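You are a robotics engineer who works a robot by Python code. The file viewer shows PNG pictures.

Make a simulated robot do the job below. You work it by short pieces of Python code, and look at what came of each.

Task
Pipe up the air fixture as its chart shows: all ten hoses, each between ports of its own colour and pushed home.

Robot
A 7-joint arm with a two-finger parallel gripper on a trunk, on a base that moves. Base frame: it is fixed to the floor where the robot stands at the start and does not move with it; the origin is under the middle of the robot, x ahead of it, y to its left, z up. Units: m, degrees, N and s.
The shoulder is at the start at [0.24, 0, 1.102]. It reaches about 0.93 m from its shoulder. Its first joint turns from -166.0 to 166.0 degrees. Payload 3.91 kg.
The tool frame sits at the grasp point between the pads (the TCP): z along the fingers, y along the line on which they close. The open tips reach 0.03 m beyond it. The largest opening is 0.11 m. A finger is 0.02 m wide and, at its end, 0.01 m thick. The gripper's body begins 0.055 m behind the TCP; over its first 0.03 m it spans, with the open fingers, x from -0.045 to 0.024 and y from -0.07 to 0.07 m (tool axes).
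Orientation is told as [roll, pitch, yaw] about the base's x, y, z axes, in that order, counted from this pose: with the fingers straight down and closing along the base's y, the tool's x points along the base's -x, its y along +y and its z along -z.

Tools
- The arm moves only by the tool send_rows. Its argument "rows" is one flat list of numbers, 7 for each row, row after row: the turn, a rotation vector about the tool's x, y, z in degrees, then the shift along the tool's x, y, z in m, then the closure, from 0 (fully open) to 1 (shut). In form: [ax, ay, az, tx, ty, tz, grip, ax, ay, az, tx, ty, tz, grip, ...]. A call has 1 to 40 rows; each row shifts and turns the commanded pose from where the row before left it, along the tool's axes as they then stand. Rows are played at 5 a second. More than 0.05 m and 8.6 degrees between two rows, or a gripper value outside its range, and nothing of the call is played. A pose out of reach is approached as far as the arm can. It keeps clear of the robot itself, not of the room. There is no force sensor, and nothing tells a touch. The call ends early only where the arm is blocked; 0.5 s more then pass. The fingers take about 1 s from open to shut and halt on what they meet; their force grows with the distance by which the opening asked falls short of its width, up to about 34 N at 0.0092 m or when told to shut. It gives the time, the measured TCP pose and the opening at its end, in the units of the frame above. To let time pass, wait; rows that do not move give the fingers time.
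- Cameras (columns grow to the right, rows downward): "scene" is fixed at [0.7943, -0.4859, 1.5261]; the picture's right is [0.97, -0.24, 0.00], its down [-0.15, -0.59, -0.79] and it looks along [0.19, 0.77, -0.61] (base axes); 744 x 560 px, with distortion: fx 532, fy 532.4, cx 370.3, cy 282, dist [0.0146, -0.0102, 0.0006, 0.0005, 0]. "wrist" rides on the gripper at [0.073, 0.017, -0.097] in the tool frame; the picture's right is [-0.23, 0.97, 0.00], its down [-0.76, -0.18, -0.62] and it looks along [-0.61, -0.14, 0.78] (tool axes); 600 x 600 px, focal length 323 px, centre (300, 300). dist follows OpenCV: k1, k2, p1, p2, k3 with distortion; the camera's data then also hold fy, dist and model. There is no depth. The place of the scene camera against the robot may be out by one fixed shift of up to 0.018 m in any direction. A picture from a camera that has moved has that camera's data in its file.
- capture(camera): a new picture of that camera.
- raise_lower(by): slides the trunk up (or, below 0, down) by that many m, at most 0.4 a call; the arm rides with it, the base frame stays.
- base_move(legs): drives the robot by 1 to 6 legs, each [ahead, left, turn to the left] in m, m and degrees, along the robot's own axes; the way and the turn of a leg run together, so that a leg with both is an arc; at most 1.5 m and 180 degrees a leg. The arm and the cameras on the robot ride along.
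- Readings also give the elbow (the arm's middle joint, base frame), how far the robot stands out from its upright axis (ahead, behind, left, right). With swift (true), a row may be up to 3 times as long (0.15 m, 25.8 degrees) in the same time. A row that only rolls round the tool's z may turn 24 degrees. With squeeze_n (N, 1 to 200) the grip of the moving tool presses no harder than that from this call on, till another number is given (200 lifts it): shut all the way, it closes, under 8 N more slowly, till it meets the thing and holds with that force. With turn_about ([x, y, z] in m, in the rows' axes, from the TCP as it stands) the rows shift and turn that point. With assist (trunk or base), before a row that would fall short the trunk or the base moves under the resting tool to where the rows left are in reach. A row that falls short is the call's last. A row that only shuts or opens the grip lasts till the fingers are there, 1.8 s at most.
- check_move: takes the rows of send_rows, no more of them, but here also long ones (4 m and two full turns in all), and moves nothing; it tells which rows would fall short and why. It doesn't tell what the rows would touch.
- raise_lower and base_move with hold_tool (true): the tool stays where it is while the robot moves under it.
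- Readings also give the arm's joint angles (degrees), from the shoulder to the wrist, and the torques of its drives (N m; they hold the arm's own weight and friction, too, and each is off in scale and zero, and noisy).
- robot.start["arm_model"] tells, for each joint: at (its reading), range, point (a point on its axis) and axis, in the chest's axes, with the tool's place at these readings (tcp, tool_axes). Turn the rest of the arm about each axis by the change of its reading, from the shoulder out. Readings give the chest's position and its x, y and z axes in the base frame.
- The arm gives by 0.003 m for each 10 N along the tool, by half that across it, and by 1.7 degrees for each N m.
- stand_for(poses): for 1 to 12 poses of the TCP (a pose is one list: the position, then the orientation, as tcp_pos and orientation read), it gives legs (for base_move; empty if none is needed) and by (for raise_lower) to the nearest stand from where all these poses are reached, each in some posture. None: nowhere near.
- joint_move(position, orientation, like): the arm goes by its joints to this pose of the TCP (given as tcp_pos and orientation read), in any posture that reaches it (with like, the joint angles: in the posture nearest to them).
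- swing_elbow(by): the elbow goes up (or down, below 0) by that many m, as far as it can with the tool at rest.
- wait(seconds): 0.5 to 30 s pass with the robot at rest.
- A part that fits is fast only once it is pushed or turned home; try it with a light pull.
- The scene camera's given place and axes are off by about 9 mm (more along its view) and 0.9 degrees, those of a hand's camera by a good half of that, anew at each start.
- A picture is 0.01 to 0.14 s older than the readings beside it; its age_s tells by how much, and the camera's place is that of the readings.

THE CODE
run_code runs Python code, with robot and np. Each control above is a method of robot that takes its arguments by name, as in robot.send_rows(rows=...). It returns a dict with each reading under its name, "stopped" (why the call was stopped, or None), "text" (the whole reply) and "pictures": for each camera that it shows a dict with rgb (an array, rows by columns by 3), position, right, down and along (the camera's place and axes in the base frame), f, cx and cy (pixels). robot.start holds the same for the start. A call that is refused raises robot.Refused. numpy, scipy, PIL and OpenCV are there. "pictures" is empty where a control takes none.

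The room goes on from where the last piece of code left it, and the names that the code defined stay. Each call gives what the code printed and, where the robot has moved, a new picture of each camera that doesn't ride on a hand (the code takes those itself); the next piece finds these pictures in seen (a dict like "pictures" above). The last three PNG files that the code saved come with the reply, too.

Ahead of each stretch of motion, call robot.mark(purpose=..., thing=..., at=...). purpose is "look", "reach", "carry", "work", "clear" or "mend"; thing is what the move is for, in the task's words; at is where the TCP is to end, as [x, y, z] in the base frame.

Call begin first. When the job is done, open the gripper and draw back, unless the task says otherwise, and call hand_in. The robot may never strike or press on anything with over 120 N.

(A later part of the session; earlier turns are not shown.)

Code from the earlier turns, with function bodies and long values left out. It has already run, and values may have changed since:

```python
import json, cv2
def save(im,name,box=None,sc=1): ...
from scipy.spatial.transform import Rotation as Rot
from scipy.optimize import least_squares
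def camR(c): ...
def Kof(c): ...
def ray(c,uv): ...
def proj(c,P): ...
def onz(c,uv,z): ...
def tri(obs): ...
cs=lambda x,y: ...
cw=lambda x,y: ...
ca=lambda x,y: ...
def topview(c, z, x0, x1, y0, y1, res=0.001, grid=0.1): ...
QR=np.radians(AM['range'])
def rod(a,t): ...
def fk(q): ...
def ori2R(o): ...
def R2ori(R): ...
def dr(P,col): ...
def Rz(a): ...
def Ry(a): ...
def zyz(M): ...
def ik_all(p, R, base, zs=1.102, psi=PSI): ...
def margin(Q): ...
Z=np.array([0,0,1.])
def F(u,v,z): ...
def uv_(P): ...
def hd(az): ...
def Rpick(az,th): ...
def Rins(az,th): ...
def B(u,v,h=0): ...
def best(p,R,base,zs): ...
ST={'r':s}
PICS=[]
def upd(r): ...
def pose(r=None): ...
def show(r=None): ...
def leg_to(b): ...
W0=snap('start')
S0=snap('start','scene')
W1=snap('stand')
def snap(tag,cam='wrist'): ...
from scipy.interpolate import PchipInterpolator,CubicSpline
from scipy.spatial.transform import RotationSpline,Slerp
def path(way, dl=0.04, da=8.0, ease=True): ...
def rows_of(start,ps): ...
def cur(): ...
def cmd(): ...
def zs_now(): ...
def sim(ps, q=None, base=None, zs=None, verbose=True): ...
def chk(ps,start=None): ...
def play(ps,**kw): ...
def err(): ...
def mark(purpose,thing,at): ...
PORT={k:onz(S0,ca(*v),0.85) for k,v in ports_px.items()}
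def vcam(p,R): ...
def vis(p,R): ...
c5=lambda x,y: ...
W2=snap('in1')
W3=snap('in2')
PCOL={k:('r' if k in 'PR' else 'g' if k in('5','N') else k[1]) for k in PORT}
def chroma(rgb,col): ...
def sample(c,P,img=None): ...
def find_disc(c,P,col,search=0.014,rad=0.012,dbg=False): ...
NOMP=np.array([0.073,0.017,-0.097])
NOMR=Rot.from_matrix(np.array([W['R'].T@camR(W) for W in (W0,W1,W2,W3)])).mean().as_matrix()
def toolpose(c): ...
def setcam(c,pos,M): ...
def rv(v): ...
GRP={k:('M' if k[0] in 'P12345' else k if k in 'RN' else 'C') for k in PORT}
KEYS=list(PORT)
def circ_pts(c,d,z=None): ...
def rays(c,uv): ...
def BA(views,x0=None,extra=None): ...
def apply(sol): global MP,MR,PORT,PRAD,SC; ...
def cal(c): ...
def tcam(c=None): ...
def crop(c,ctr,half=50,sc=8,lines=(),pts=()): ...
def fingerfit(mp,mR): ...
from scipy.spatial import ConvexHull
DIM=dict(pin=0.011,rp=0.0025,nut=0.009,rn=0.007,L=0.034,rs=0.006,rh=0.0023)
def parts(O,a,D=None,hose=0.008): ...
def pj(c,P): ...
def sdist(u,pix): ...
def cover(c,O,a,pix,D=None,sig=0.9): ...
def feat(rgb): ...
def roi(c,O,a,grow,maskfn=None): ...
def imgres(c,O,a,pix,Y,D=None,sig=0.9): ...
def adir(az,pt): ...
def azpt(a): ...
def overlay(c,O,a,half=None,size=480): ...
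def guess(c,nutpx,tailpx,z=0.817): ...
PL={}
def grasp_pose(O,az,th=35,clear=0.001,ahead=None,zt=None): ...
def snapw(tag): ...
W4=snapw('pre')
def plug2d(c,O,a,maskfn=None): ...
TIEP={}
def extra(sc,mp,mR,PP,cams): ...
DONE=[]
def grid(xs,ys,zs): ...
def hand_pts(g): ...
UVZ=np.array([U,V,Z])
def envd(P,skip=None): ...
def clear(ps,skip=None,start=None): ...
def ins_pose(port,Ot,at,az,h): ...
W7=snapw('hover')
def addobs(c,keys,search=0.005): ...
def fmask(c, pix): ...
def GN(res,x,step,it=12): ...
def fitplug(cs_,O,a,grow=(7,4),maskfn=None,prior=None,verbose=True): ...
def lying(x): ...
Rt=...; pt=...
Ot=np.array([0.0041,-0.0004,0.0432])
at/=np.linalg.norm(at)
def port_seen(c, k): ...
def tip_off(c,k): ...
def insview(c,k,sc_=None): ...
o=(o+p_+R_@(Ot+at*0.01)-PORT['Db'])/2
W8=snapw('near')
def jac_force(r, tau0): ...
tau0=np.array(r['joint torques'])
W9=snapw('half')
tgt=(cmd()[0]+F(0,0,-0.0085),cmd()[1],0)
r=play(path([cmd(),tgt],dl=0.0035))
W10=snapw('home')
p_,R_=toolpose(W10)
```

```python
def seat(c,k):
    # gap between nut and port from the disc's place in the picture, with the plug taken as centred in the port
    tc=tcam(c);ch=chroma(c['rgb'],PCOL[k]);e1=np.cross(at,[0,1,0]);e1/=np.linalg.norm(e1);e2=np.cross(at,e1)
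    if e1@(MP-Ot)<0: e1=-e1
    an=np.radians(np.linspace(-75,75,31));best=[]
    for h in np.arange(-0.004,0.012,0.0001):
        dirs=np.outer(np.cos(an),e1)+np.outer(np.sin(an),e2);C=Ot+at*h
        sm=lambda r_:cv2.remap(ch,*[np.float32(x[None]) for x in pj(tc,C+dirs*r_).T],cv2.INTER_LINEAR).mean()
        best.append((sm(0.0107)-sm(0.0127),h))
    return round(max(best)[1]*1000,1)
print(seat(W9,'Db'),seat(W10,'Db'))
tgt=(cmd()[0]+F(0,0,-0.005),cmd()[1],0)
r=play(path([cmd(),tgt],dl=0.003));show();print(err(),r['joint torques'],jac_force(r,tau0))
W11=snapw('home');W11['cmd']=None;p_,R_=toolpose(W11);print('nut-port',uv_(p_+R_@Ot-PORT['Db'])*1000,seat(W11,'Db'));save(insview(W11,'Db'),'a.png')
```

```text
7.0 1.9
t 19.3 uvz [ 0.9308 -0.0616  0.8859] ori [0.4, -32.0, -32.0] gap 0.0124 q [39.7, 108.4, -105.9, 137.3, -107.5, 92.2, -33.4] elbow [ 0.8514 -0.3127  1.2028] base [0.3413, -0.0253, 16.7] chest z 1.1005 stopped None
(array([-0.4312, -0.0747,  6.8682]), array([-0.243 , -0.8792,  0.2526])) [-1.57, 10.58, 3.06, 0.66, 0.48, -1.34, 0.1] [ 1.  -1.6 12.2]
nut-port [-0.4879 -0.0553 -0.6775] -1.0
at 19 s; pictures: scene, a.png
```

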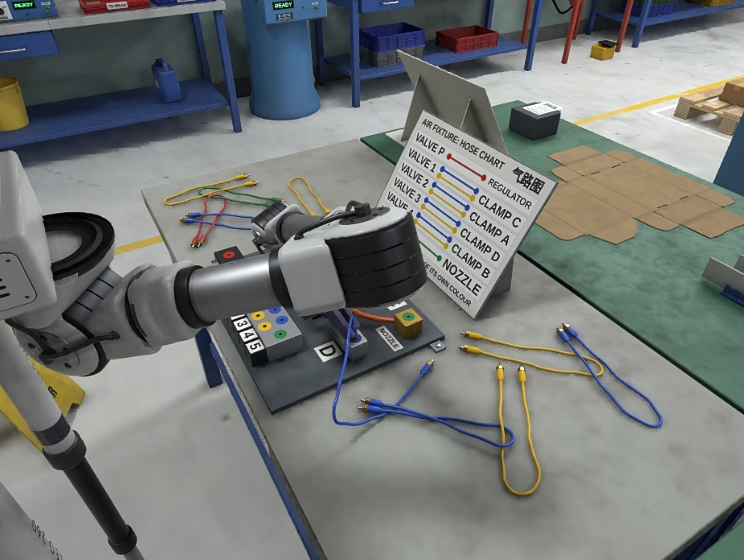

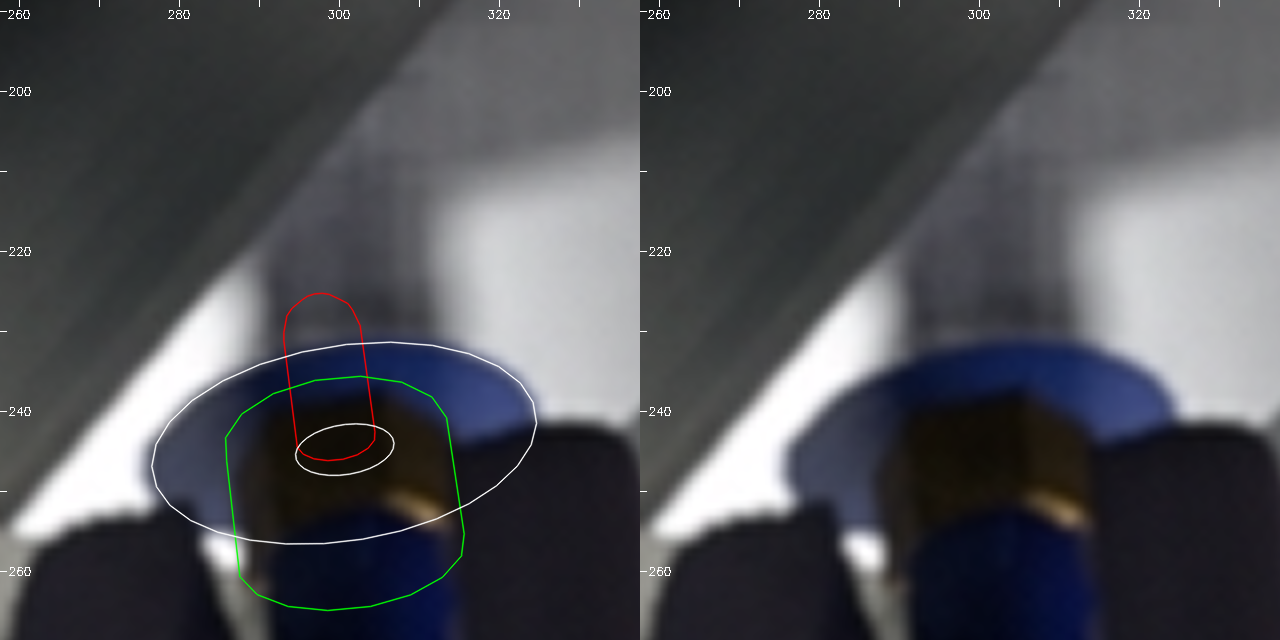

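```python
tgt=(cmd()[0]+F(0,0,0.0110),cmd()[1],0)
mark('work','light pull on blue hose at clamp D',tgt[0])
r=play(path([cmd(),tgt],dl=0.005));show();print(err(),r['joint torques'],jac_force(r,tau0))
W12=snapw('pull');W12['cmd']=None;p_,R_=toolpose(W12);print('nut-port',uv_(p_+R_@Ot-PORT['Db'])*1000,seat(W12,'Db'));save(insview(W12,'Db'),'a.png')
```

```text
t 20.3 uvz [ 0.9315 -0.0617  0.8871] ori [0.1, -30.8, -31.6] gap 0.0124 q [40.6, 108.5, -105.1, 137.3, -106.5, 91.4, -34.4] elbow [ 0.8464 -0.3148  1.2072] base [0.3413, -0.0253, 16.7] chest z 1.1 stopped None
(array([ 0.2688, -0.1751, -2.9318]), array([-0.1514,  0.3218, -0.0855])) [-0.5, 20.38, 7.66, -0.05, -0.54, 0.87, 0.07] [ 2.4 -0.7 -8.2]
nut-port [-0.8885 -0.6209  0.2646] -0.9
at 20 s; pictures: scene, a.png
```

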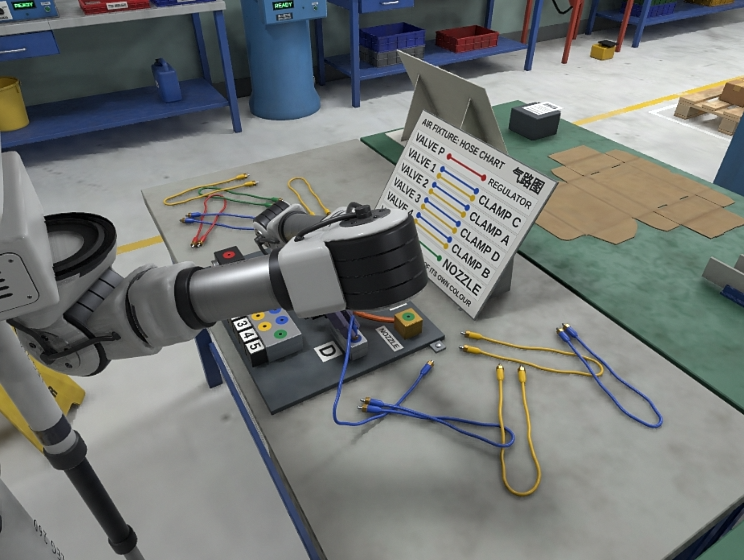

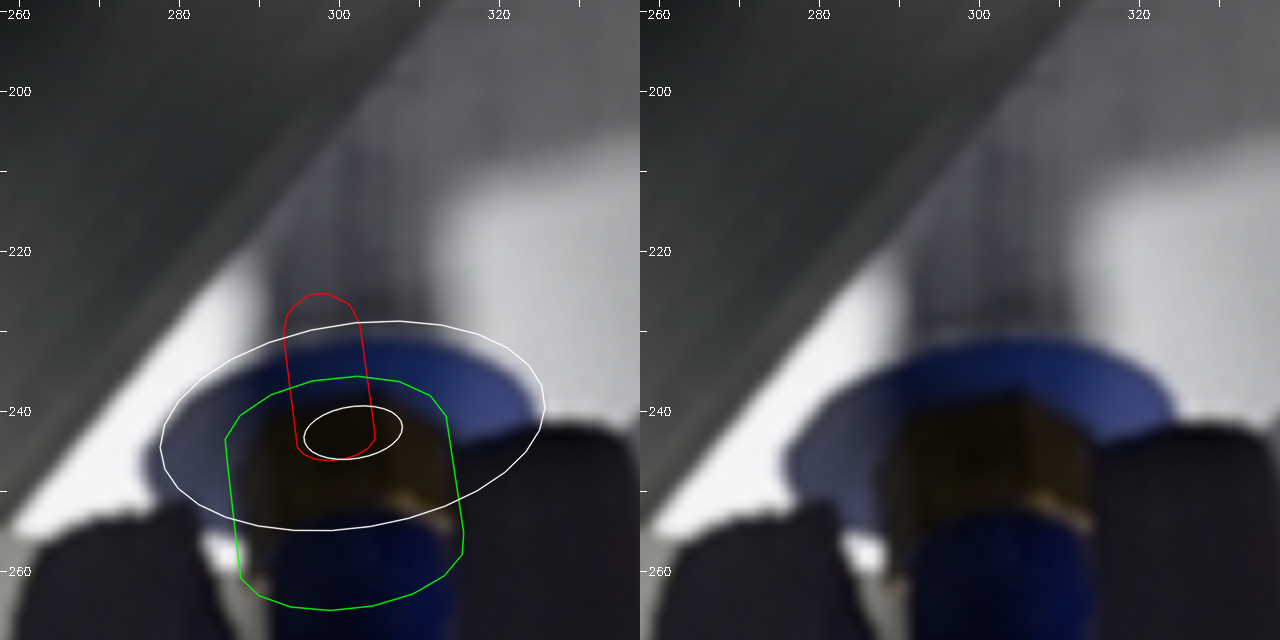

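```python
p0,R0_,_=cmd();DONE.append('Db')
up=(p0-0.035*R0_[:,2]+0.03*Z,R0_,0.024)
ps=[(p0-0.002*Z,R0_,0.021)]+path([(p0-0.002*Z,R0_,0.021),up],dl=0.025)
sim(ps);clear(ps,skip='Db')
mark('clear','blue hose at clamp D',up[0])
r=play(ps);show()
W13=snapw('off');S13=snap('off','scene');save(W13['rgb'],'a.png',None,1.5);save(S13['rgb'],'b.png',(300,280,560,470),5)
```

```text
sim ok n 5 q [ 42. 112. -94. 138. -96.  96. -37.] min margin 9 min elbow z 1.2
clear {'fing': (7, 'box5', 0), 'body': (72, 'box2', 0), 'cam': (61, 'box2', 0), 'wrist': (114, 'box2', 0)} of 5
t 22.4 uvz [ 0.917  -0.0484  0.9509] ori [-0.1, -31.3, -31.3] gap 0.0235 q [41.7, 112.8, -94.0, 138.4, -95.9, 95.7, -36.1] elbow [ 0.8365 -0.313   1.237 ] base [0.3412, -0.0253, 16.7] chest z 1.1007 stopped None
at 22 s; pictures: scene, a.png, b.png
```

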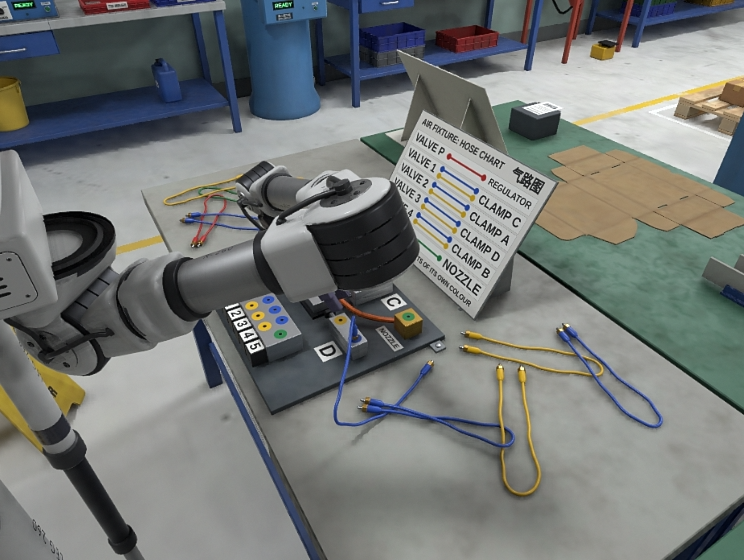

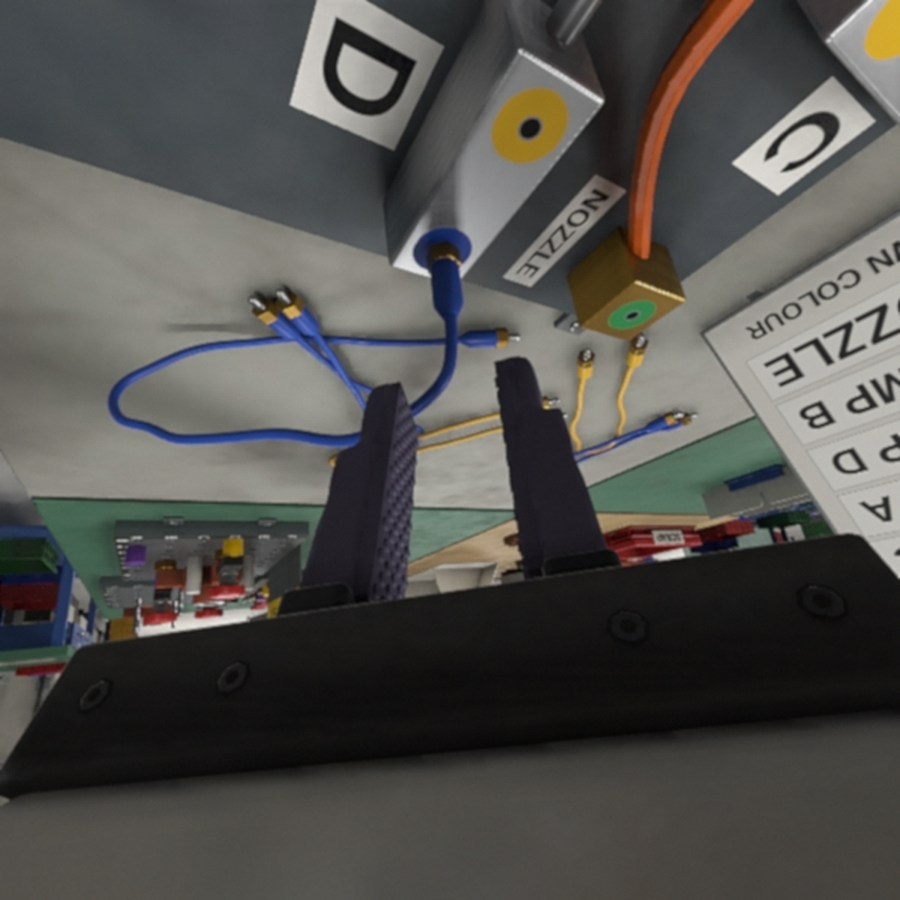

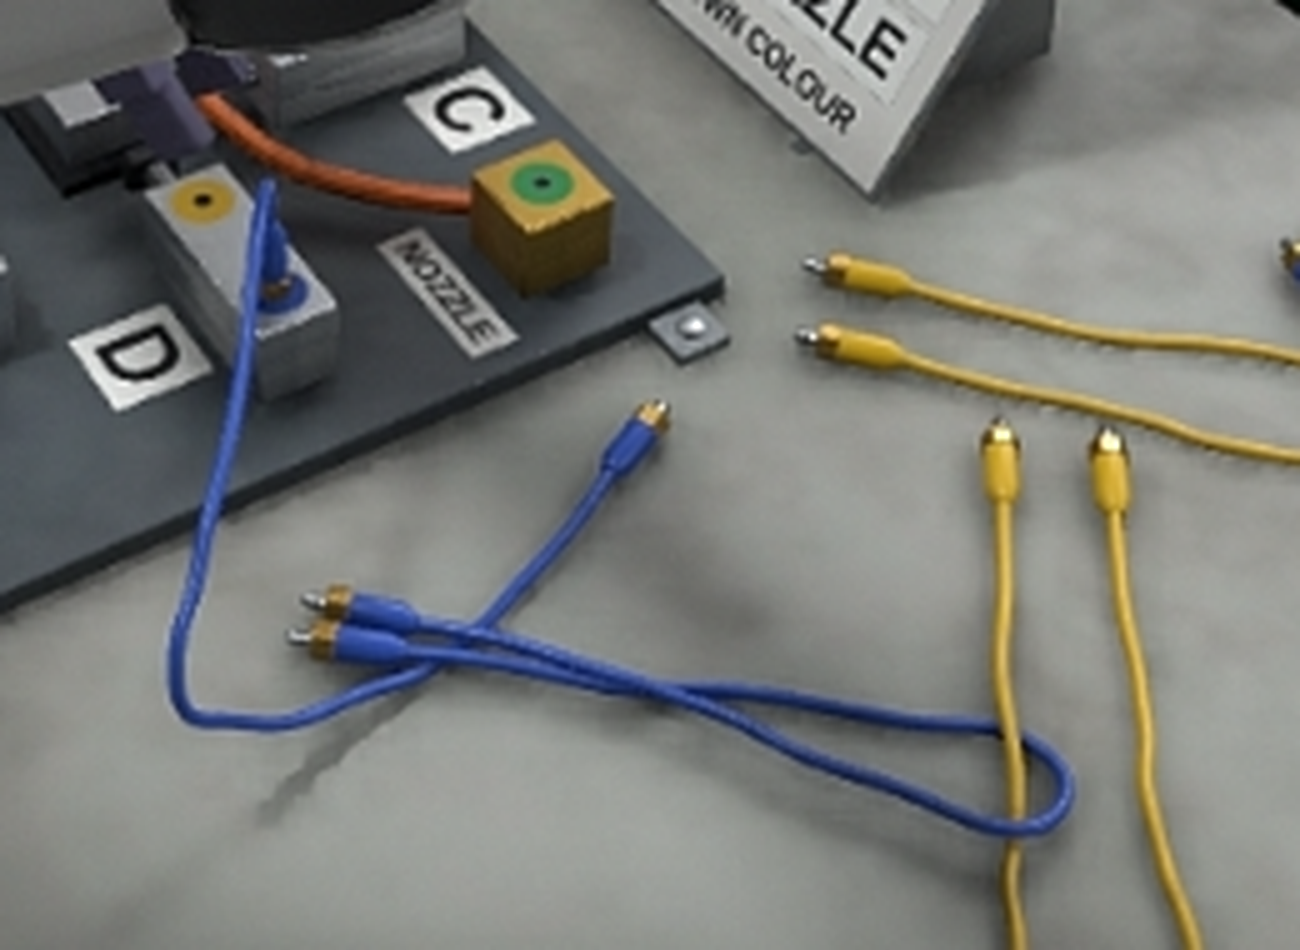

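```python
def dens(L,n=200):
    L=np.array(L,float);t=np.r_[0,np.cumsum(np.linalg.norm(np.diff(L,axis=0),axis=1))];return PchipInterpolator(t,L)(np.linspace(0,t[-1],n))
def curve3(ca_,La,cb,Lb,n=120):
    A=dens(La,n);Bq=dens(Lb,n);ra=rays(ca_,A)@camR(ca_).T;rb=rays(cb,Bq)@camR(cb).T;ra/=np.linalg.norm(ra,axis=1)[:,None];rb/=np.linalg.norm(rb,axis=1)[:,None]
    w=ca_['position']-cb['position'];b=ra@rb.T;d=(ra@w)[:,None];e=(rb@w)[None];den=1-b*b;sa=(b*e-d)/den;sb=(e-b*d)/den
    PA=ca_['position']+sa[...,None]*ra[:,None];PB=cb['position']+sb[...,None]*rb[None];C=np.linalg.norm(PA-PB,axis=2)
    D=np.full((n+1,n+1),1e9);D[0,0]=0
    for i in range(n):
        for j in range(n): D[i+1,j+1]=C[i,j]+min(D[i,j],D[i,j+1]+.0005,D[i+1,j]+.0005)
    i=j=n;out=[]
    while i>0 and j>0:
        out.append((PA[i-1,j-1]+PB[i-1,j-1])/2);k=np.argmin([D[i-1,j-1],D[i-1,j]+.0005,D[i,j-1]+.0005]);i,j=(i-1,j-1) if k==0 else (i-1,j) if k==1 else (i,j-1)
    out=np.array(out[::-1]);from scipy.ndimage import gaussian_filter1d as gf;return dens(gf(out,2.5,axis=0,mode='nearest'),40)
def zc(L,x0,y0,sc): return [(x0+(x+.5)/sc-.5,y0+(y+.5)/sc-.5) for x,y in L]
cS=cal(S13);cW=cal(W13)
H1=curve3(cS,zc([(272,225),(268,190),(240,370),(205,540),(177,660),(190,715),(280,722),(370,690),(440,655),(520,590),(575,520),(610,465)],300,280,5),cW,zc([(450,315),(447,370),(415,410),(350,440),(270,433),(180,440),(125,422),(113,400),(135,375),(200,348),(280,341),(380,343),(462,341)],0,0,1.5))
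print((H1@UVZ.T)[::2].round(3),np.linalg.norm(np.diff(H1,axis=0),axis=1).sum())
O,a=guess(cS,*zc([(652,417),(610,465)],300,280,5),z=0.806)
O,a=fitplug([cS,cW],O,a,maskfn=fmask);PL['B1l']=(O,a)
for n,t,w1_,w2_ in [((338,602),(415,617),(262,313),(290,335)),((322,640),(405,652),(288,303),(315,335))]:
    for ww in ((262,313),(288,303)): P,e=tri([(cS,zc([n],300,280,5)[0]),(cW,zc([ww],0,0,1.5)[0])]);print(uv_(P),e)
save(np.hstack([overlay(cS,O,a),overlay(cW,O,a)]),'a.png')
```

```text
[[ 0.943 -0.076  0.882]
 [ 0.94  -0.082  0.904]
 [ 0.929 -0.098  0.915]
 [ 0.917 -0.117  0.916]
 [ 0.905 -0.134  0.909]
 [ 0.892 -0.152  0.902]
 [ 0.879 -0.169  0.897]
 [ 0.865 -0.186  0.893]
 [ 0.851 -0.202  0.886]
 [ 0.837 -0.215  0.873]
 [ 0.833 -0.225  0.854]
 [ 0.846 -0.224  0.836]
 [ 0.864 -0.223  0.822]
 [ 0.884 -0.222  0.814]
 [ 0.906 -0.219  0.809]
 [ 0.928 -0.216  0.805]
 [ 0.95  -0.211  0.804]
 [ 0.971 -0.204  0.804]
 [ 0.992 -0.195  0.805]
 [ 1.012 -0.184  0.806]] 0.43859298516521517
O [ 1.052  -0.1644  0.806 ] az,pitch [25.4  1.8] sd [0.6 0.5 0.7] [0.9 0.8] shift [0.2 0.1 0.  0.1]
[ 0.9014 -0.1876  0.8147] [array([-3. ,  1.9]), array([6.8, 3.7])]
[ 0.9096 -0.1813  0.8069] [array([-0.6,  0.4]), array([1.3, 0.7])]
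[ 0.8973 -0.1933  0.8082] [array([-0.2,  0.1]), array([0.5, 0.3])]
[ 0.9057 -0.1869  0.8003] [array([ 2.2, -1.5]), array([-5. , -2.7])]
at 22 s; pictures: a.png
```

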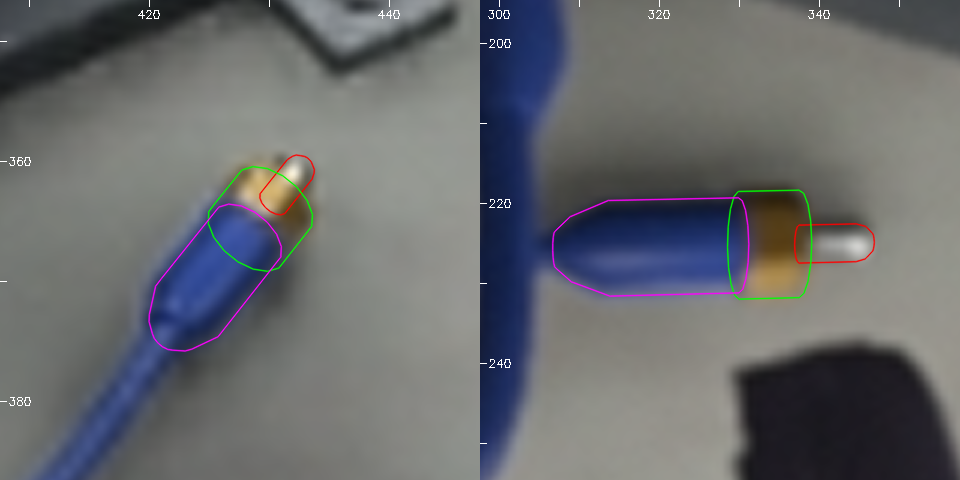

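```python
HOSES={'B1':H1}
from scipy.spatial import cKDTree
def hclear(ps,names=None):
    out={}
    for nm,H in HOSES.items():
        if names and nm not in names: continue
        H=dens(H,150);T=cKDTree(H);best=(9,)
        for k,(p,R,g) in enumerate(ps):
            for n,Pp in hand_pts(g).items():
                d,j=T.query(p+Pp@R.T);i=np.argmin(d)
                if d[i]<best[0]: best=(d[i],n,k,uv_(H[j[i]]).round(2).tolist())
        out[nm]=(round(best[0]*1000),)+best[1:]
    print('hose clear',out)
def sl(Ra,Rb,t): return Slerp([0,1],Rot.from_matrix([Ra,Rb]))(t).as_matrix()
O,a=PL['B1l'];pg,Rg=grasp_pose(O,azpt(a)[0],clear=0.001)
pre=(pg-0.012*Rg[:,2]+0.022*Z,Rg,0.024)
p0,R0_,_=cmd()
ps=path([cmd(),(F(0.975,-0.13,0.975),sl(R0_,Rg,.5),0.024),(pre[0]+F(0.01,-0.01,0.06),sl(R0_,Rg,.95),0.024),pre])
sim(ps);clear(ps);HOSES['B1']=H1[:24];hclear(ps);hclear([(pg,Rg,.024)]);print(chk(ps))
```

```text
sim ok n 18 q [  95.   75. -107.  133. -134.   36.   26.] min margin 9 min elbow z 0.99
clear {'fing': (28, 'box0', 17), 'body': (50, 'box0', 17), 'cam': (131, 'box2', 0), 'wrist': (86, 'box0', 17)} of 18
hose clear {'B1': (4, 'body', 17, [0.88, -0.16, 0.9])}
hose clear {'B1': (18, 'wrist', 0, [0.85, -0.2, 0.88])}
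every row is in reach
at 22 s; pictures: scene
```

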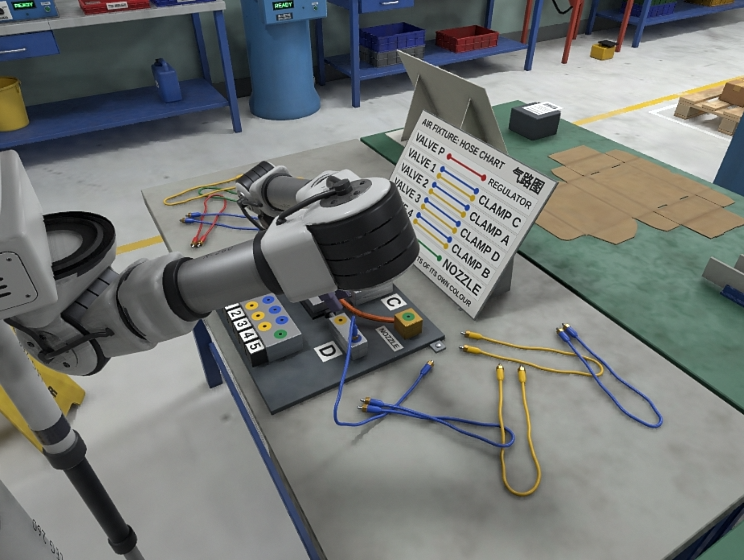

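```python
pre=(pg+0.018*Z,Rg,0.024)
ps=path([cmd(),(F(0.98,-0.13,0.975),sl(R0_,Rg,.5),0.024),(pre[0]+F(0.012,-0.008,0.06),sl(R0_,Rg,.95),0.024),pre])
sim(ps);clear(ps);hclear(ps)
mark('reach','free end of blue hose',pre[0])
r=play(ps);show()
def look_plug(O,a,tag='pre',grow=(7,4)):
    c=snapw(tag);O,a=fitplug([cal(c)],O,a,prior=lying,maskfn=fmask,grow=grow)
    save(np.hstack([cv2.resize(c['rgb'],(720,720),interpolation=cv2.INTER_CUBIC),overlay(cal(c),O,a,half=60,size=720)]),'a.png');return c,O,a
W14,O,a=look_plug(O,a)
```

```text
sim ok n 18 q [  93.   76. -109.  131. -137.   34.   30.] min margin 9 min elbow z 1.0
clear {'fing': (17, 'box0', 17), 'body': (40, 'box0', 17), 'cam': (131, 'box2', 0), 'wrist': (75, 'box0', 17)} of 18
hose clear {'B1': (13, 'body', 17, [0.89, -0.16, 0.9])}
t 26.5 uvz [ 1.0202 -0.1807  0.8426] ori [0.4, 55.1, -138.0] gap 0.0235 q [98.6, 56.7, -102.4, 131.3, -131.3, 48.5, 9.5] elbow [ 0.5543 -0.4197  0.8985] base [0.3413, -0.0253, 16.7] chest z 1.1007 stopped None
O [ 1.0516 -0.1646  0.8061] az,pitch [25.2 -0.5] sd [0.1 0.1 0.1] [0.2 1.3] shift []
at 26 s; pictures: scene, a.png
```

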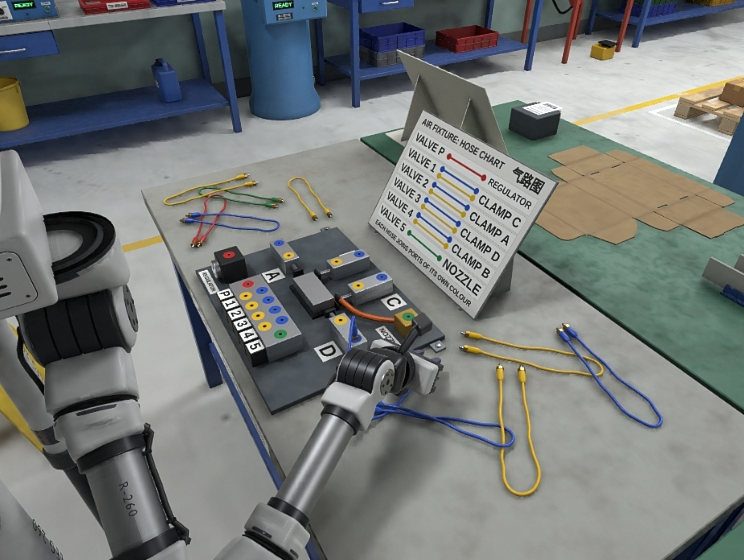

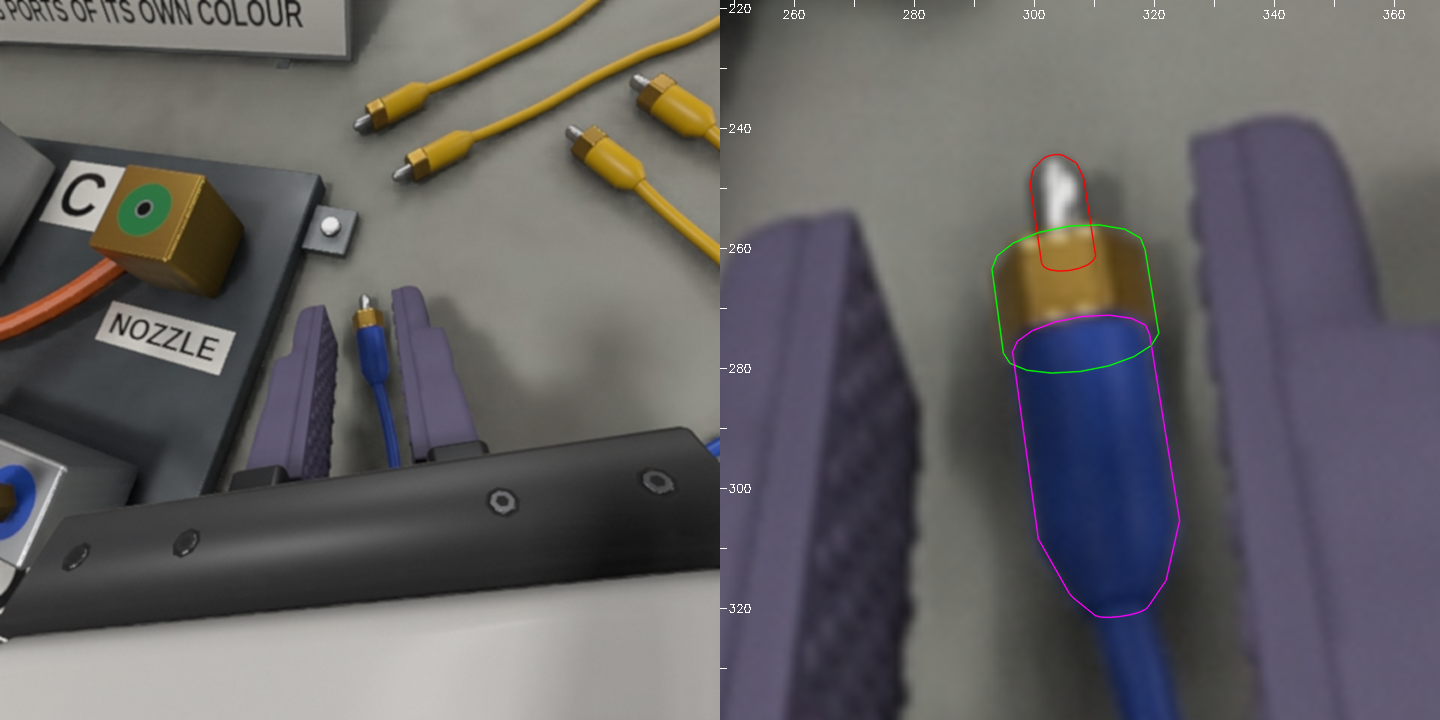

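```python
LOG=[]
_play=play
def play(ps,**kw):
    q0=list(ST['r']['joint angles']);st=cmd();out=_play(ps,**kw);LOG.append(dict(q0=q0,st=st,ps=ps,q1=list(out['joint angles']),base=out['robot x, y, heading'],zs=out['chest position'][2]));return out
LOG.append(dict(q0=[41.7,112.8,-94.0,138.4,-95.9,95.7,-36.1],st=(p0,R0_,0),ps=ps,q1=list(r['joint angles']),base=r['robot x, y, heading'],zs=1.1007))
def grasp(O,a,th=35,g=0.024,clear_=0.0008,az=None,ahead=None,side=0.0):
    global Ot,at
    pg,Rg=grasp_pose(O,azpt(a)[0] if az is None else az,th,clear=clear_,ahead=ahead);pg=pg+side*Rg[:,1]
    ps=path([cmd(),(pg,Rg,g)],dl=0.008)+[(pg,Rg,0.0)]
    r=play(ps);show();print(err(),r['joint torques'])
    return inhand(O,a)
def inhand(O,a):
    global Ot,at
    c=snapw('shut');pt,Rt=toolpose(c);a2=a-Rt[:,1]*(a@Rt[:,1]);O2=O-Rt[:,1]*((O-pt)@Rt[:,1])
    O,a=fitplug([cal(c)],O2,a2/np.linalg.norm(a2),prior=lying,maskfn=fmask);Ot=Rt.T@(O-pt);at=Rt.T@a
    print('in hand',(Ot*1000).round(1),at,'theta',np.degrees(np.arctan2(at[0],at[2])).round(1))
    save(np.hstack([overlay(cal(c),O,a,half=60,size=720),crop(c,pj(cal(c),O-0.01*a),60,6)]),'a.png');return c
mark('reach','free end of blue hose',pg)
W15=grasp(O,a)
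def jac(q):
    p,R,pts,axs=fk(q);return p,R,np.vstack([np.cross(axs,p-pts).T,axs.T])
def sim2(ps,q=None,base=None,zs=None,start=None,W=np.ones(7),k0=0.0,kl=0.0,trace=False):
    q=np.radians(np.array(ST['r']['joint angles'] if q is None else q,float));base=base or ST['r']['robot x, y, heading'];zs=zs or zs_now()
    Rb=Rz(np.radians(base[2]));C=np.array([base[0],base[1],zs])+Rb@[0.14,0,0];out=[];mid=QR.mean(1);half=(QR[:,1]-QR[:,0])/2
    for p,R,g in ps:
        pt=Rb.T@(p-C);Rt=Rb.T@R
        for it in range(8):
            p1,R1,J=jac(q);e=np.r_[pt-p1,Rot.from_matrix(Rt@R1.T).as_rotvec()]*(1/(5-it) if it<4 else 1)
            Jp=(J/W).T@np.linalg.inv((J/W)@J.T+1e-6*np.eye(6));dq=Jp@e
            if it<4: x=(q-mid)/half;dq+=(np.eye(7)-Jp@J)@(-k0*x-kl*np.sign(x)*np.maximum(abs(x)-0.8,0))
            q=q+dq
        out.append(np.degrees(q))
    return np.array(out)
L=LOG[0]
print(L['q1'])
for k0,kl in[(0,0),(0.02,0),(0.05,0),(0,0.2),(0,1)]: print(k0,kl,sim2(L['ps'],L['q0'],L['base'],L['zs'],k0=k0,kl=kl)[-1].round())
```

```text
t 28.3 uvz [ 1.0204 -0.1808  0.8255] ori [0.5, 55.0, -137.9] gap 0.0125 q [99.5, 55.7, -104.8, 129.9, -132.5, 46.8, 8.2] elbow [ 0.5499 -0.4137  0.8899] base [0.3413, -0.0253, 16.7] chest z 1.1007 stopped None
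(array([-0.0611, -1.4983,  0.4156]), array([-0.035 ,  0.0014, -0.3256])) [0.16, 12.03, 5.76, 4.77, -0.32, -0.87, 0.06]
O [ 1.0523 -0.1652  0.8061] az,pitch [24.7  1.8] sd [0.1 0.1 0.1] [0.3 1.1] shift []
in hand [ 3.9  0.2 40.3] [0.5997 0.0111 0.8001] theta 36.9
[98.6, 56.7, -102.4, 131.3, -131.3, 48.5, 9.5]
0 0 [  98.   56. -102.  131. -131.   49.    9.]
0.02 0 [  99.   54. -101.  131. -130.   51.    7.]
0.05 0 [ 100.   51. -100.  131. -130.   53.    5.]
0 0.2 [  99.   54. -101.  131. -130.   51.    7.]
0 1 [  99.   53. -100.  131. -130.   52.    6.]
at 28 s; pictures: scene, a.png
```

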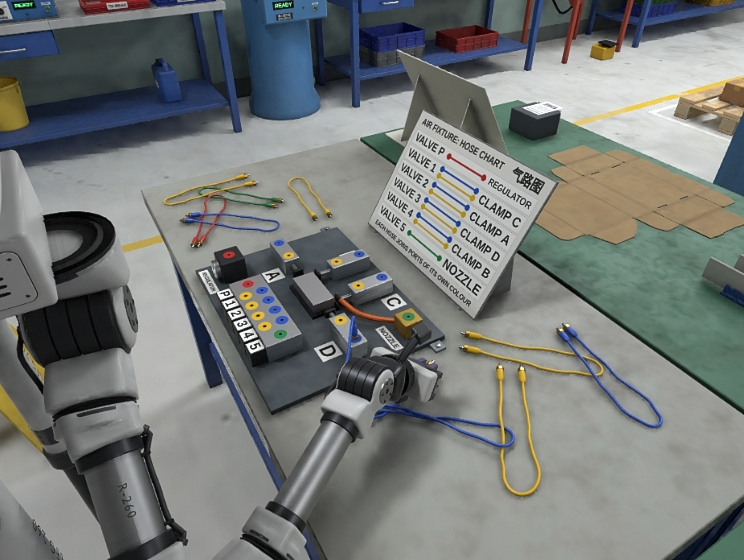

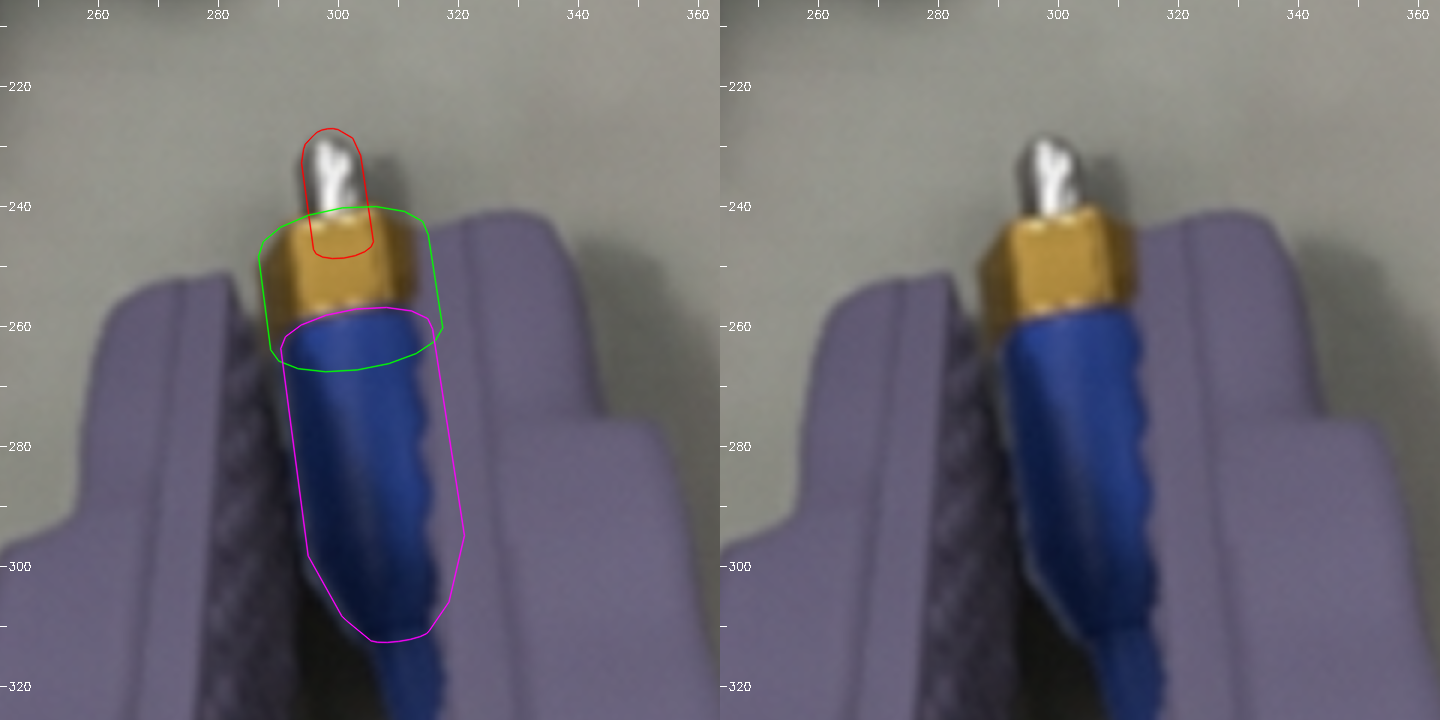

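```python
def armpts(q,base,zs):
    Rb=Rz(np.radians(base[2]));C=np.array([base[0],base[1],zs])+Rb@[0.14,0,0];p,R,pts,axs=fk(np.radians(q));return C+pts@Rb.T
def sim(ps,q=None,base=None,zs=None,verbose=True):
    base=base or ST['r']['robot x, y, heading'];zs=zs or zs_now();Q=sim2(ps,q,base,zs)
    M=np.minimum(Q-np.degrees(QR[:,0]),np.degrees(QR[:,1])-Q);M[:,3]=np.minimum(Q[:,3]-18,147-Q[:,3]);k,j=np.unravel_index(np.argmin(M),M.shape);best=(9,)
    for i,qq in enumerate(Q):
        A=armpts(qq,base,zs);t=np.linspace(0,1,8)[:,None]
        for nm,Pp,rad in(('upper',A[1]+t*(A[3]-A[1]),0.065),('fore',A[4]+t*(A[5]-A[4]),0.045),('elbow',A[3]+t*(A[4]-A[3]),0.065)):
            d,w=envd(Pp)
            if d-rad<best[0]: best=(d-rad,nm,w,i)
    q0=np.array(ST['r']['joint angles'] if q is None else q);step=abs(np.diff(np.vstack([q0,Q]),axis=0)).max()
    if verbose: print('n',len(ps),'q',Q[-1].round(),'margin %d (j%d row %d)'%(M[k,j],j+1,k),'maxstep',round(step),'arm clear',round(best[0]*1000),best[1:],'elbow',uv_(A[3]).round(2))
    return Q[-1],M[k,j],best[0]
def carry_path(port,az,via,h=0.022,lift=0.05,ts=None):
    pg,Rg,_=cmd();ph,Rh=ins_pose(port,Ot,at,az,h);n=len(via);ts=ts or [(i+1)/(n+1) for i in range(n)]
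    return path([cmd(),(pg+lift*Z,sl(Rg,Rh,.06),0)]+[(F(*v),sl(Rg,Rh,t),0) for v,t in zip(via,ts)]+[(ph+0.03*Z,sl(Rg,Rh,.98),0),(ph,Rh,0)])
Ot[1]=-0.0003
for az in(-60,-45,-30,-15,0):
    ps=carry_path('3b',az,[(0.95,-0.08,1.0)],lift=0.09);print(az);sim(ps);clear(ps);hclear(ps)
```

```text
-60
n 19 q [   6.  108. -104.  128.  -84.  105.   -1.] margin 9 (j4 row 8) maxstep 9 arm clear 54 ('elbow', 'box0', 0) elbow [ 0.91 -0.12  1.2 ]
clear {'fing': (18, 'box0', 0), 'body': (41, 'box0', 0), 'cam': (62, 'box3', 18), 'wrist': (77, 'box0', 0)} of 19
hose clear {'B1': (12, 'body', 0, [0.89, -0.16, 0.9])}
-45
n 20 q [   7.  112. -105.  135.  -90.  101.  -10.] margin 5 (j4 row 13) maxstep 9 arm clear 54 ('elbow', 'box0', 0) elbow [ 0.9  -0.12  1.22]
clear {'fing': (18, 'box0', 0), 'body': (41, 'box0', 0), 'cam': (71, 'box2', 19), 'wrist': (77, 'box0', 0)} of 20
hose clear {'B1': (12, 'body', 0, [0.89, -0.16, 0.9])}
-30
n 21 q [   8.  115. -106.  141.  -98.   96.  -19.] margin 1 (j4 row 15) maxstep 9 arm clear 54 ('elbow', 'box0', 0) elbow [ 0.89 -0.13  1.24]
clear {'fing': (18, 'box0', 0), 'body': (41, 'box0', 0), 'cam': (76, 'box2', 20), 'wrist': (77, 'box0', 0)} of 21
hose clear {'B1': (12, 'body', 0, [0.89, -0.16, 0.9])}
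-15
n 22 q [  12.  118. -106.  147. -106.   90.  -29.] margin -2 (j4 row 17) maxstep 9 arm clear 54 ('elbow', 'box0', 0) elbow [ 0.88 -0.15  1.26]
clear {'fing': (18, 'box0', 0), 'body': (41, 'box0', 0), 'cam': (85, 'box2', 21), 'wrist': (77, 'box0', 0)} of 22
hose clear {'B1': (12, 'body', 0, [0.89, -0.16, 0.9])}
0
n 23 q [  18.  119. -106.  153. -116.   84.  -40.] margin -6 (j4 row 19) maxstep 8 arm clear 54 ('elbow', 'box0', 0) elbow [ 0.87 -0.18  1.27]
clear {'fing': (18, 'box0', 0), 'body': (41, 'box0', 0), 'cam': (93, 'box2', 22), 'wrist': (77, 'box0', 0)} of 23
hose clear {'B1': (12, 'body', 0, [0.89, -0.16, 0.9])}
at 28 s; pictures: none, as the robot has not moved
```

```python
ps=carry_path('3b',-50,[(0.985,-0.06,0.985)],lift=0.08);sim(ps);clear(ps);hclear(ps);print(chk(ps))
mark('carry','blue hose to valve 3',ps[-1][0])
r=play(ps);show()
def hover(k):
    c=snapw('hover');s_=snap('hover','scene');o=tip_off(c,k);p_,R_=toolpose(c)
    save(np.hstack([cv2.resize(c['rgb'],(640,640),interpolation=cv2.INTER_CUBIC),insview(c,k)[:,:640]]),'a.png');return c,o
W16,o=hover('3b')
```

```text
n 19 q [   7.  108. -104.  132.  -89.  104.   -7.] margin 10 (j6 row 17) maxstep 8 arm clear 54 ('elbow', 'box0', 0) elbow [ 0.91 -0.12  1.21]
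clear {'fing': (18, 'box0', 0), 'body': (42, 'box0', 0), 'cam': (66, 'box3', 18), 'wrist': (78, 'box0', 0)} of 19
hose clear {'B1': (11, 'body', 0, [0.89, -0.16, 0.9])}
every row is in reach
t 32.6 uvz [0.8338 0.0802 0.9089] ori [-1.0, -36.9, -33.0] gap 0.0125 q [6.3, 108.3, -104.1, 132.5, -88.9, 104.2, -6.9] elbow [ 0.9063 -0.1233  1.2066] base [0.3413, -0.0253, 16.7] chest z 1.1028 stopped None
disc off [ 1.2 -1.3  0. ] r 11.66 n 72 rms 0.18  tip-disc [-0.9  0.4 12.5] tip-map [ 0.3 -0.9 12.5]
at 33 s; pictures: scene, a.png
```

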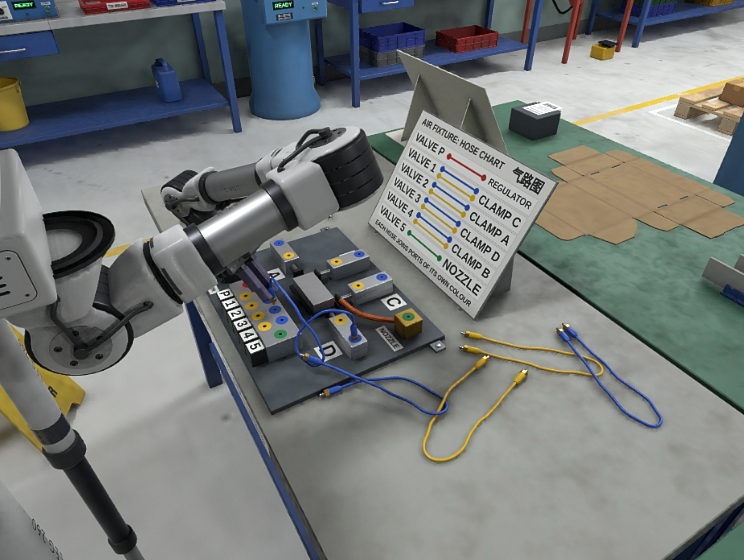

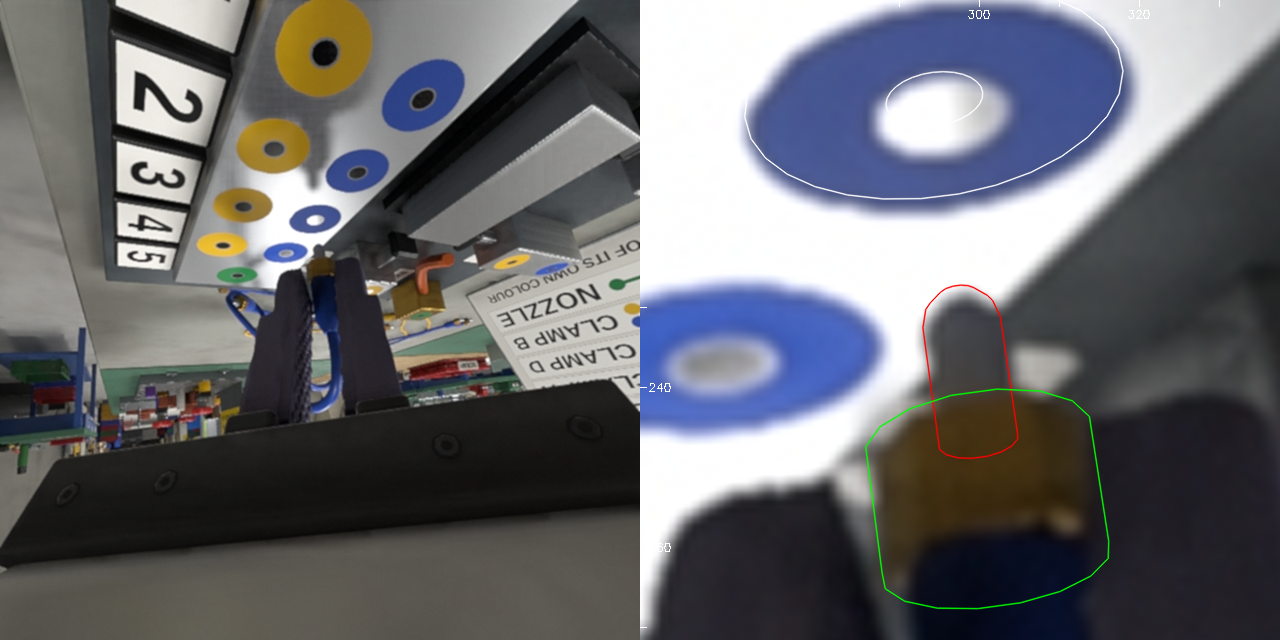

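```python
addobs(W16,['1b','2b','3b','4b','1y','2y','3y','4y','5','P'])
addobs(W13,['Dy','N']);addobs(W14,['N'])
VIEWS=[W0,W1,W2,W3,W4,W7,W13,W14,W16]
sol=BA(VIEWS,extra=extra);Rp=PORT['R'].copy();apply(sol);PORT['R']=Rp;print(sol[6][-1,:3]*1000,np.degrees(sol[6][-1,3:]),np.mean([P[2] for P in TIEP.values()]))
for k in('1b','3b','4b','1y','Db','Dy','Cb','Ab','N'): print(k,uv_(PORT[k]))
save(PICS[-1]['rgb'],'b.png',(250,270,550,480),4.5)
O,a=fitplug([cal(W15)],O,a,prior=lying,maskfn=fmask);pt,Rt=toolpose(W15);print(Rt.T@(O-pt),Rt.T@a);tip_off(W16,'3b')
```

```text
1b off [ 1.3 -0.7  0. ] r 12.06 72 0.06
2b off [ 1.3 -1.   0. ] r 11.9 72 0.09
3b off [ 1.2 -1.3  0. ] r 11.66 72 0.18
4b off [ 1.  -1.7  0. ] r 11.65 72 0.17
1y off [ 1.  -0.7  0. ] r 12.09 72 0.12
2y off [ 0.9 -0.9  0. ] r 11.97 72 0.1
3y off [ 0.7 -1.4  0. ] r 11.84 72 0.16
4y off [ 0.8 -1.8  0. ] r 11.88 72 0.07
5 off [ 0.9 -2.   0. ] r 11.67 72 0.12
Dy off [-0.3  0.6  0. ] r 11.85 72 0.06
N off [-0.8  0.7  0. ] r 11.81 72 0.08
N off [0.4 0.4 0. ] r 11.96 72 0.05
Traceback (most recent call last):
  File "code41", line 5, in <module>
    sol=BA(VIEWS,extra=extra);Rp=PORT['R'].copy();apply(sol);PORT['R']=Rp;print(sol[6][-1,:3]*1000,np.degrees(sol[6][-1,3:]),np.mean([P[2] for P in TIEP.values()]))
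  File "code14", line 47, in BA
    f=least_squares(res,x,x_scale=0.001,loss='soft_l1',f_scale=2);sd=np.sqrt(np.diag(np.linalg.inv(f.jac.T@f.jac)))
  File "code14", line 38, in res
    sc,mp,mR,PP,rad,cams,dp=unpack(x);o=[x[0:3]/0.015,x[3:6]/np.radians(.9),x[6:9]/0.004,x[9:12]/np.radians(.5),(dp[:,:3]/0.0006).ravel(),(dp[:,3:]/np.radians(.12)).ravel()]
                            ~~~~~~^^^
  File "code14", line 33, in unpack
    zs=dict(zip(GN,x[12:16]));rad=x[16];PP={k:np.r_[x[17+2*i:19+2*i],zs[GRP[k]]] for i,k in enumerate(KEYS)}
            ~~~^^^^^^^^^^^^^
TypeError: 'function' object is not iterable
at 33 s; pictures: none, as the robot has not moved
```

```python
GRN=['M','C','R','N']
def BA(views,extra=None):
    nv=len(views);TP=[toolpose(c) for c in views]
    for c in [S0]+views:
        for d in c['obs'].values(): d['rays']=rays(c,d['ring']);d['cray']=rays(c,d['uv'])[0]
    def unpack(x):
        sc=(S0['position']+x[0:3],rv(x[3:6])@camR(S0));mp=NOMP+x[6:9];mR=rv(x[9:12])@NOMR
        zs=dict(zip(GRN,x[12:16]));rad=x[16];PP={k:np.r_[x[17+2*i:19+2*i],zs[GRP[k]]] for i,k in enumerate(KEYS)}
        cams=[];dp=x[57:].reshape(nv,6)
        for (p,R),e in zip(TP,dp): R2=rv(e[3:])@R;cams.append((p+e[:3]+R2@mp,R2@mR))
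        return sc,mp,mR,PP,rad,cams,dp
    def res(x):
        sc,mp,mR,PP,rad,cams,dp=unpack(x);o=[x[0:3]/0.015,x[3:6]/np.radians(.9),x[6:9]/0.004,x[9:12]/np.radians(.5),(dp[:,:3]/0.0005).ravel(),(dp[:,3:]/np.radians(.1)).ravel()]
        for c,(pos,M) in zip([S0]+views,[sc]+cams):
            for k,d in c['obs'].items():
                q=(PP[k]-pos)@M;o.append((q[:2]/q[2]-d['cray'][:2])*c['f']/0.15)
                if c['cam']=='wrist':
                    w=d['rays']@M.T;X=pos+w*((PP[k][2]-pos[2])/w[:,2])[:,None];X=X-X.mean(0);o.append([(np.linalg.norm(X,axis=1).mean()-rad)/0.0002])
        if extra: o.append(extra(sc,mp,mR,PP,cams))
        return np.concatenate(o)
    x=np.r_[SC[0]-S0['position'],Rot.from_matrix(SC[1]@camR(S0).T).as_rotvec(),MP-NOMP,Rot.from_matrix(MR@NOMR.T).as_rotvec(),[PORT[k][2] for k in('P','Db','R','N')],PRAD,np.array([PORT[k][:2] for k in KEYS]).ravel(),np.zeros(6*nv)]
    f=least_squares(res,x,x_scale=0.001,loss='soft_l1',f_scale=2,max_nfev=30);sd=np.sqrt(np.diag(np.linalg.inv(f.jac.T@f.jac)))
    x=f.x;print('rms',np.sqrt(np.mean(f.fun**2)).round(2),'scene',x[:3]*1000,np.degrees(x[3:6]));print('mount',x[6:9]*1000,np.degrees(x[9:12]),'sd',sd[6:9]*1000);print('z',x[12:16],sd[12:16],'rad',x[16])
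    return unpack(x)
sol=BA(VIEWS,extra=extra);Rp=PORT['R'].copy();apply(sol);PORT['R']=Rp;print(sol[6][-1,:3]*1000,np.degrees(sol[6][-1,3:]),np.mean([P[2] for P in TIEP.values()]))
for k in('1b','3b','4b','1y','Db','Dy','Cb','Ab','N'): print(k,uv_(PORT[k]))
save(PICS[-1]['rgb'],'b.png',(250,270,550,480),4.5)
O,a=fitplug([cal(W15)],O,a,prior=lying,maskfn=fmask);pt,Rt=toolpose(W15);print(Rt.T@(O-pt),Rt.T@a);tip_off(W16,'3b')
```

```text
rms 0.5 scene [ 2.9633 -2.9645 -6.5451] [-0.2945  0.2948  0.5828]
mount [ 4.8247 -0.0884  1.1863] [-0.2239 -0.0495  0.2668] sd [0.4292 0.2281 0.5826]
z [0.8522 0.8481 0.87   0.8482] [0.0005 0.0004 0.02   0.0004] rad 0.011686453553708802
[-0.0789  0.0315 -0.6964] [-0.0303 -0.0205  0.03  ] 0.8059102524200334
1b [0.8466 0.133  0.8522]
3b [0.8471 0.0651 0.8522]
4b [0.8472 0.0311 0.8522]
1y [0.8126 0.1326 0.8522]
Db [ 0.9442 -0.0763  0.8481]
Dy [ 0.9437 -0.0202  0.8481]
Cb [1.0783 0.055  0.8481]
Ab [0.9415 0.2799 0.8481]
N [ 1.0593 -0.0755  0.8482]
O [ 1.0522 -0.1653  0.8061] az,pitch [24.7  1.5] sd [0.1 0.1 0.1] [0.3 1.1] shift []
[0.0039 0.0002 0.0403] [0.5946 0.0109 0.804 ]
disc off [ 0.7 -1.   0. ] r 11.62 n 72 rms 0.18  tip-disc [-0.8  0.1 12.3] tip-map [-0.1 -0.8 12.3]
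at 33 s; pictures: b.png
```

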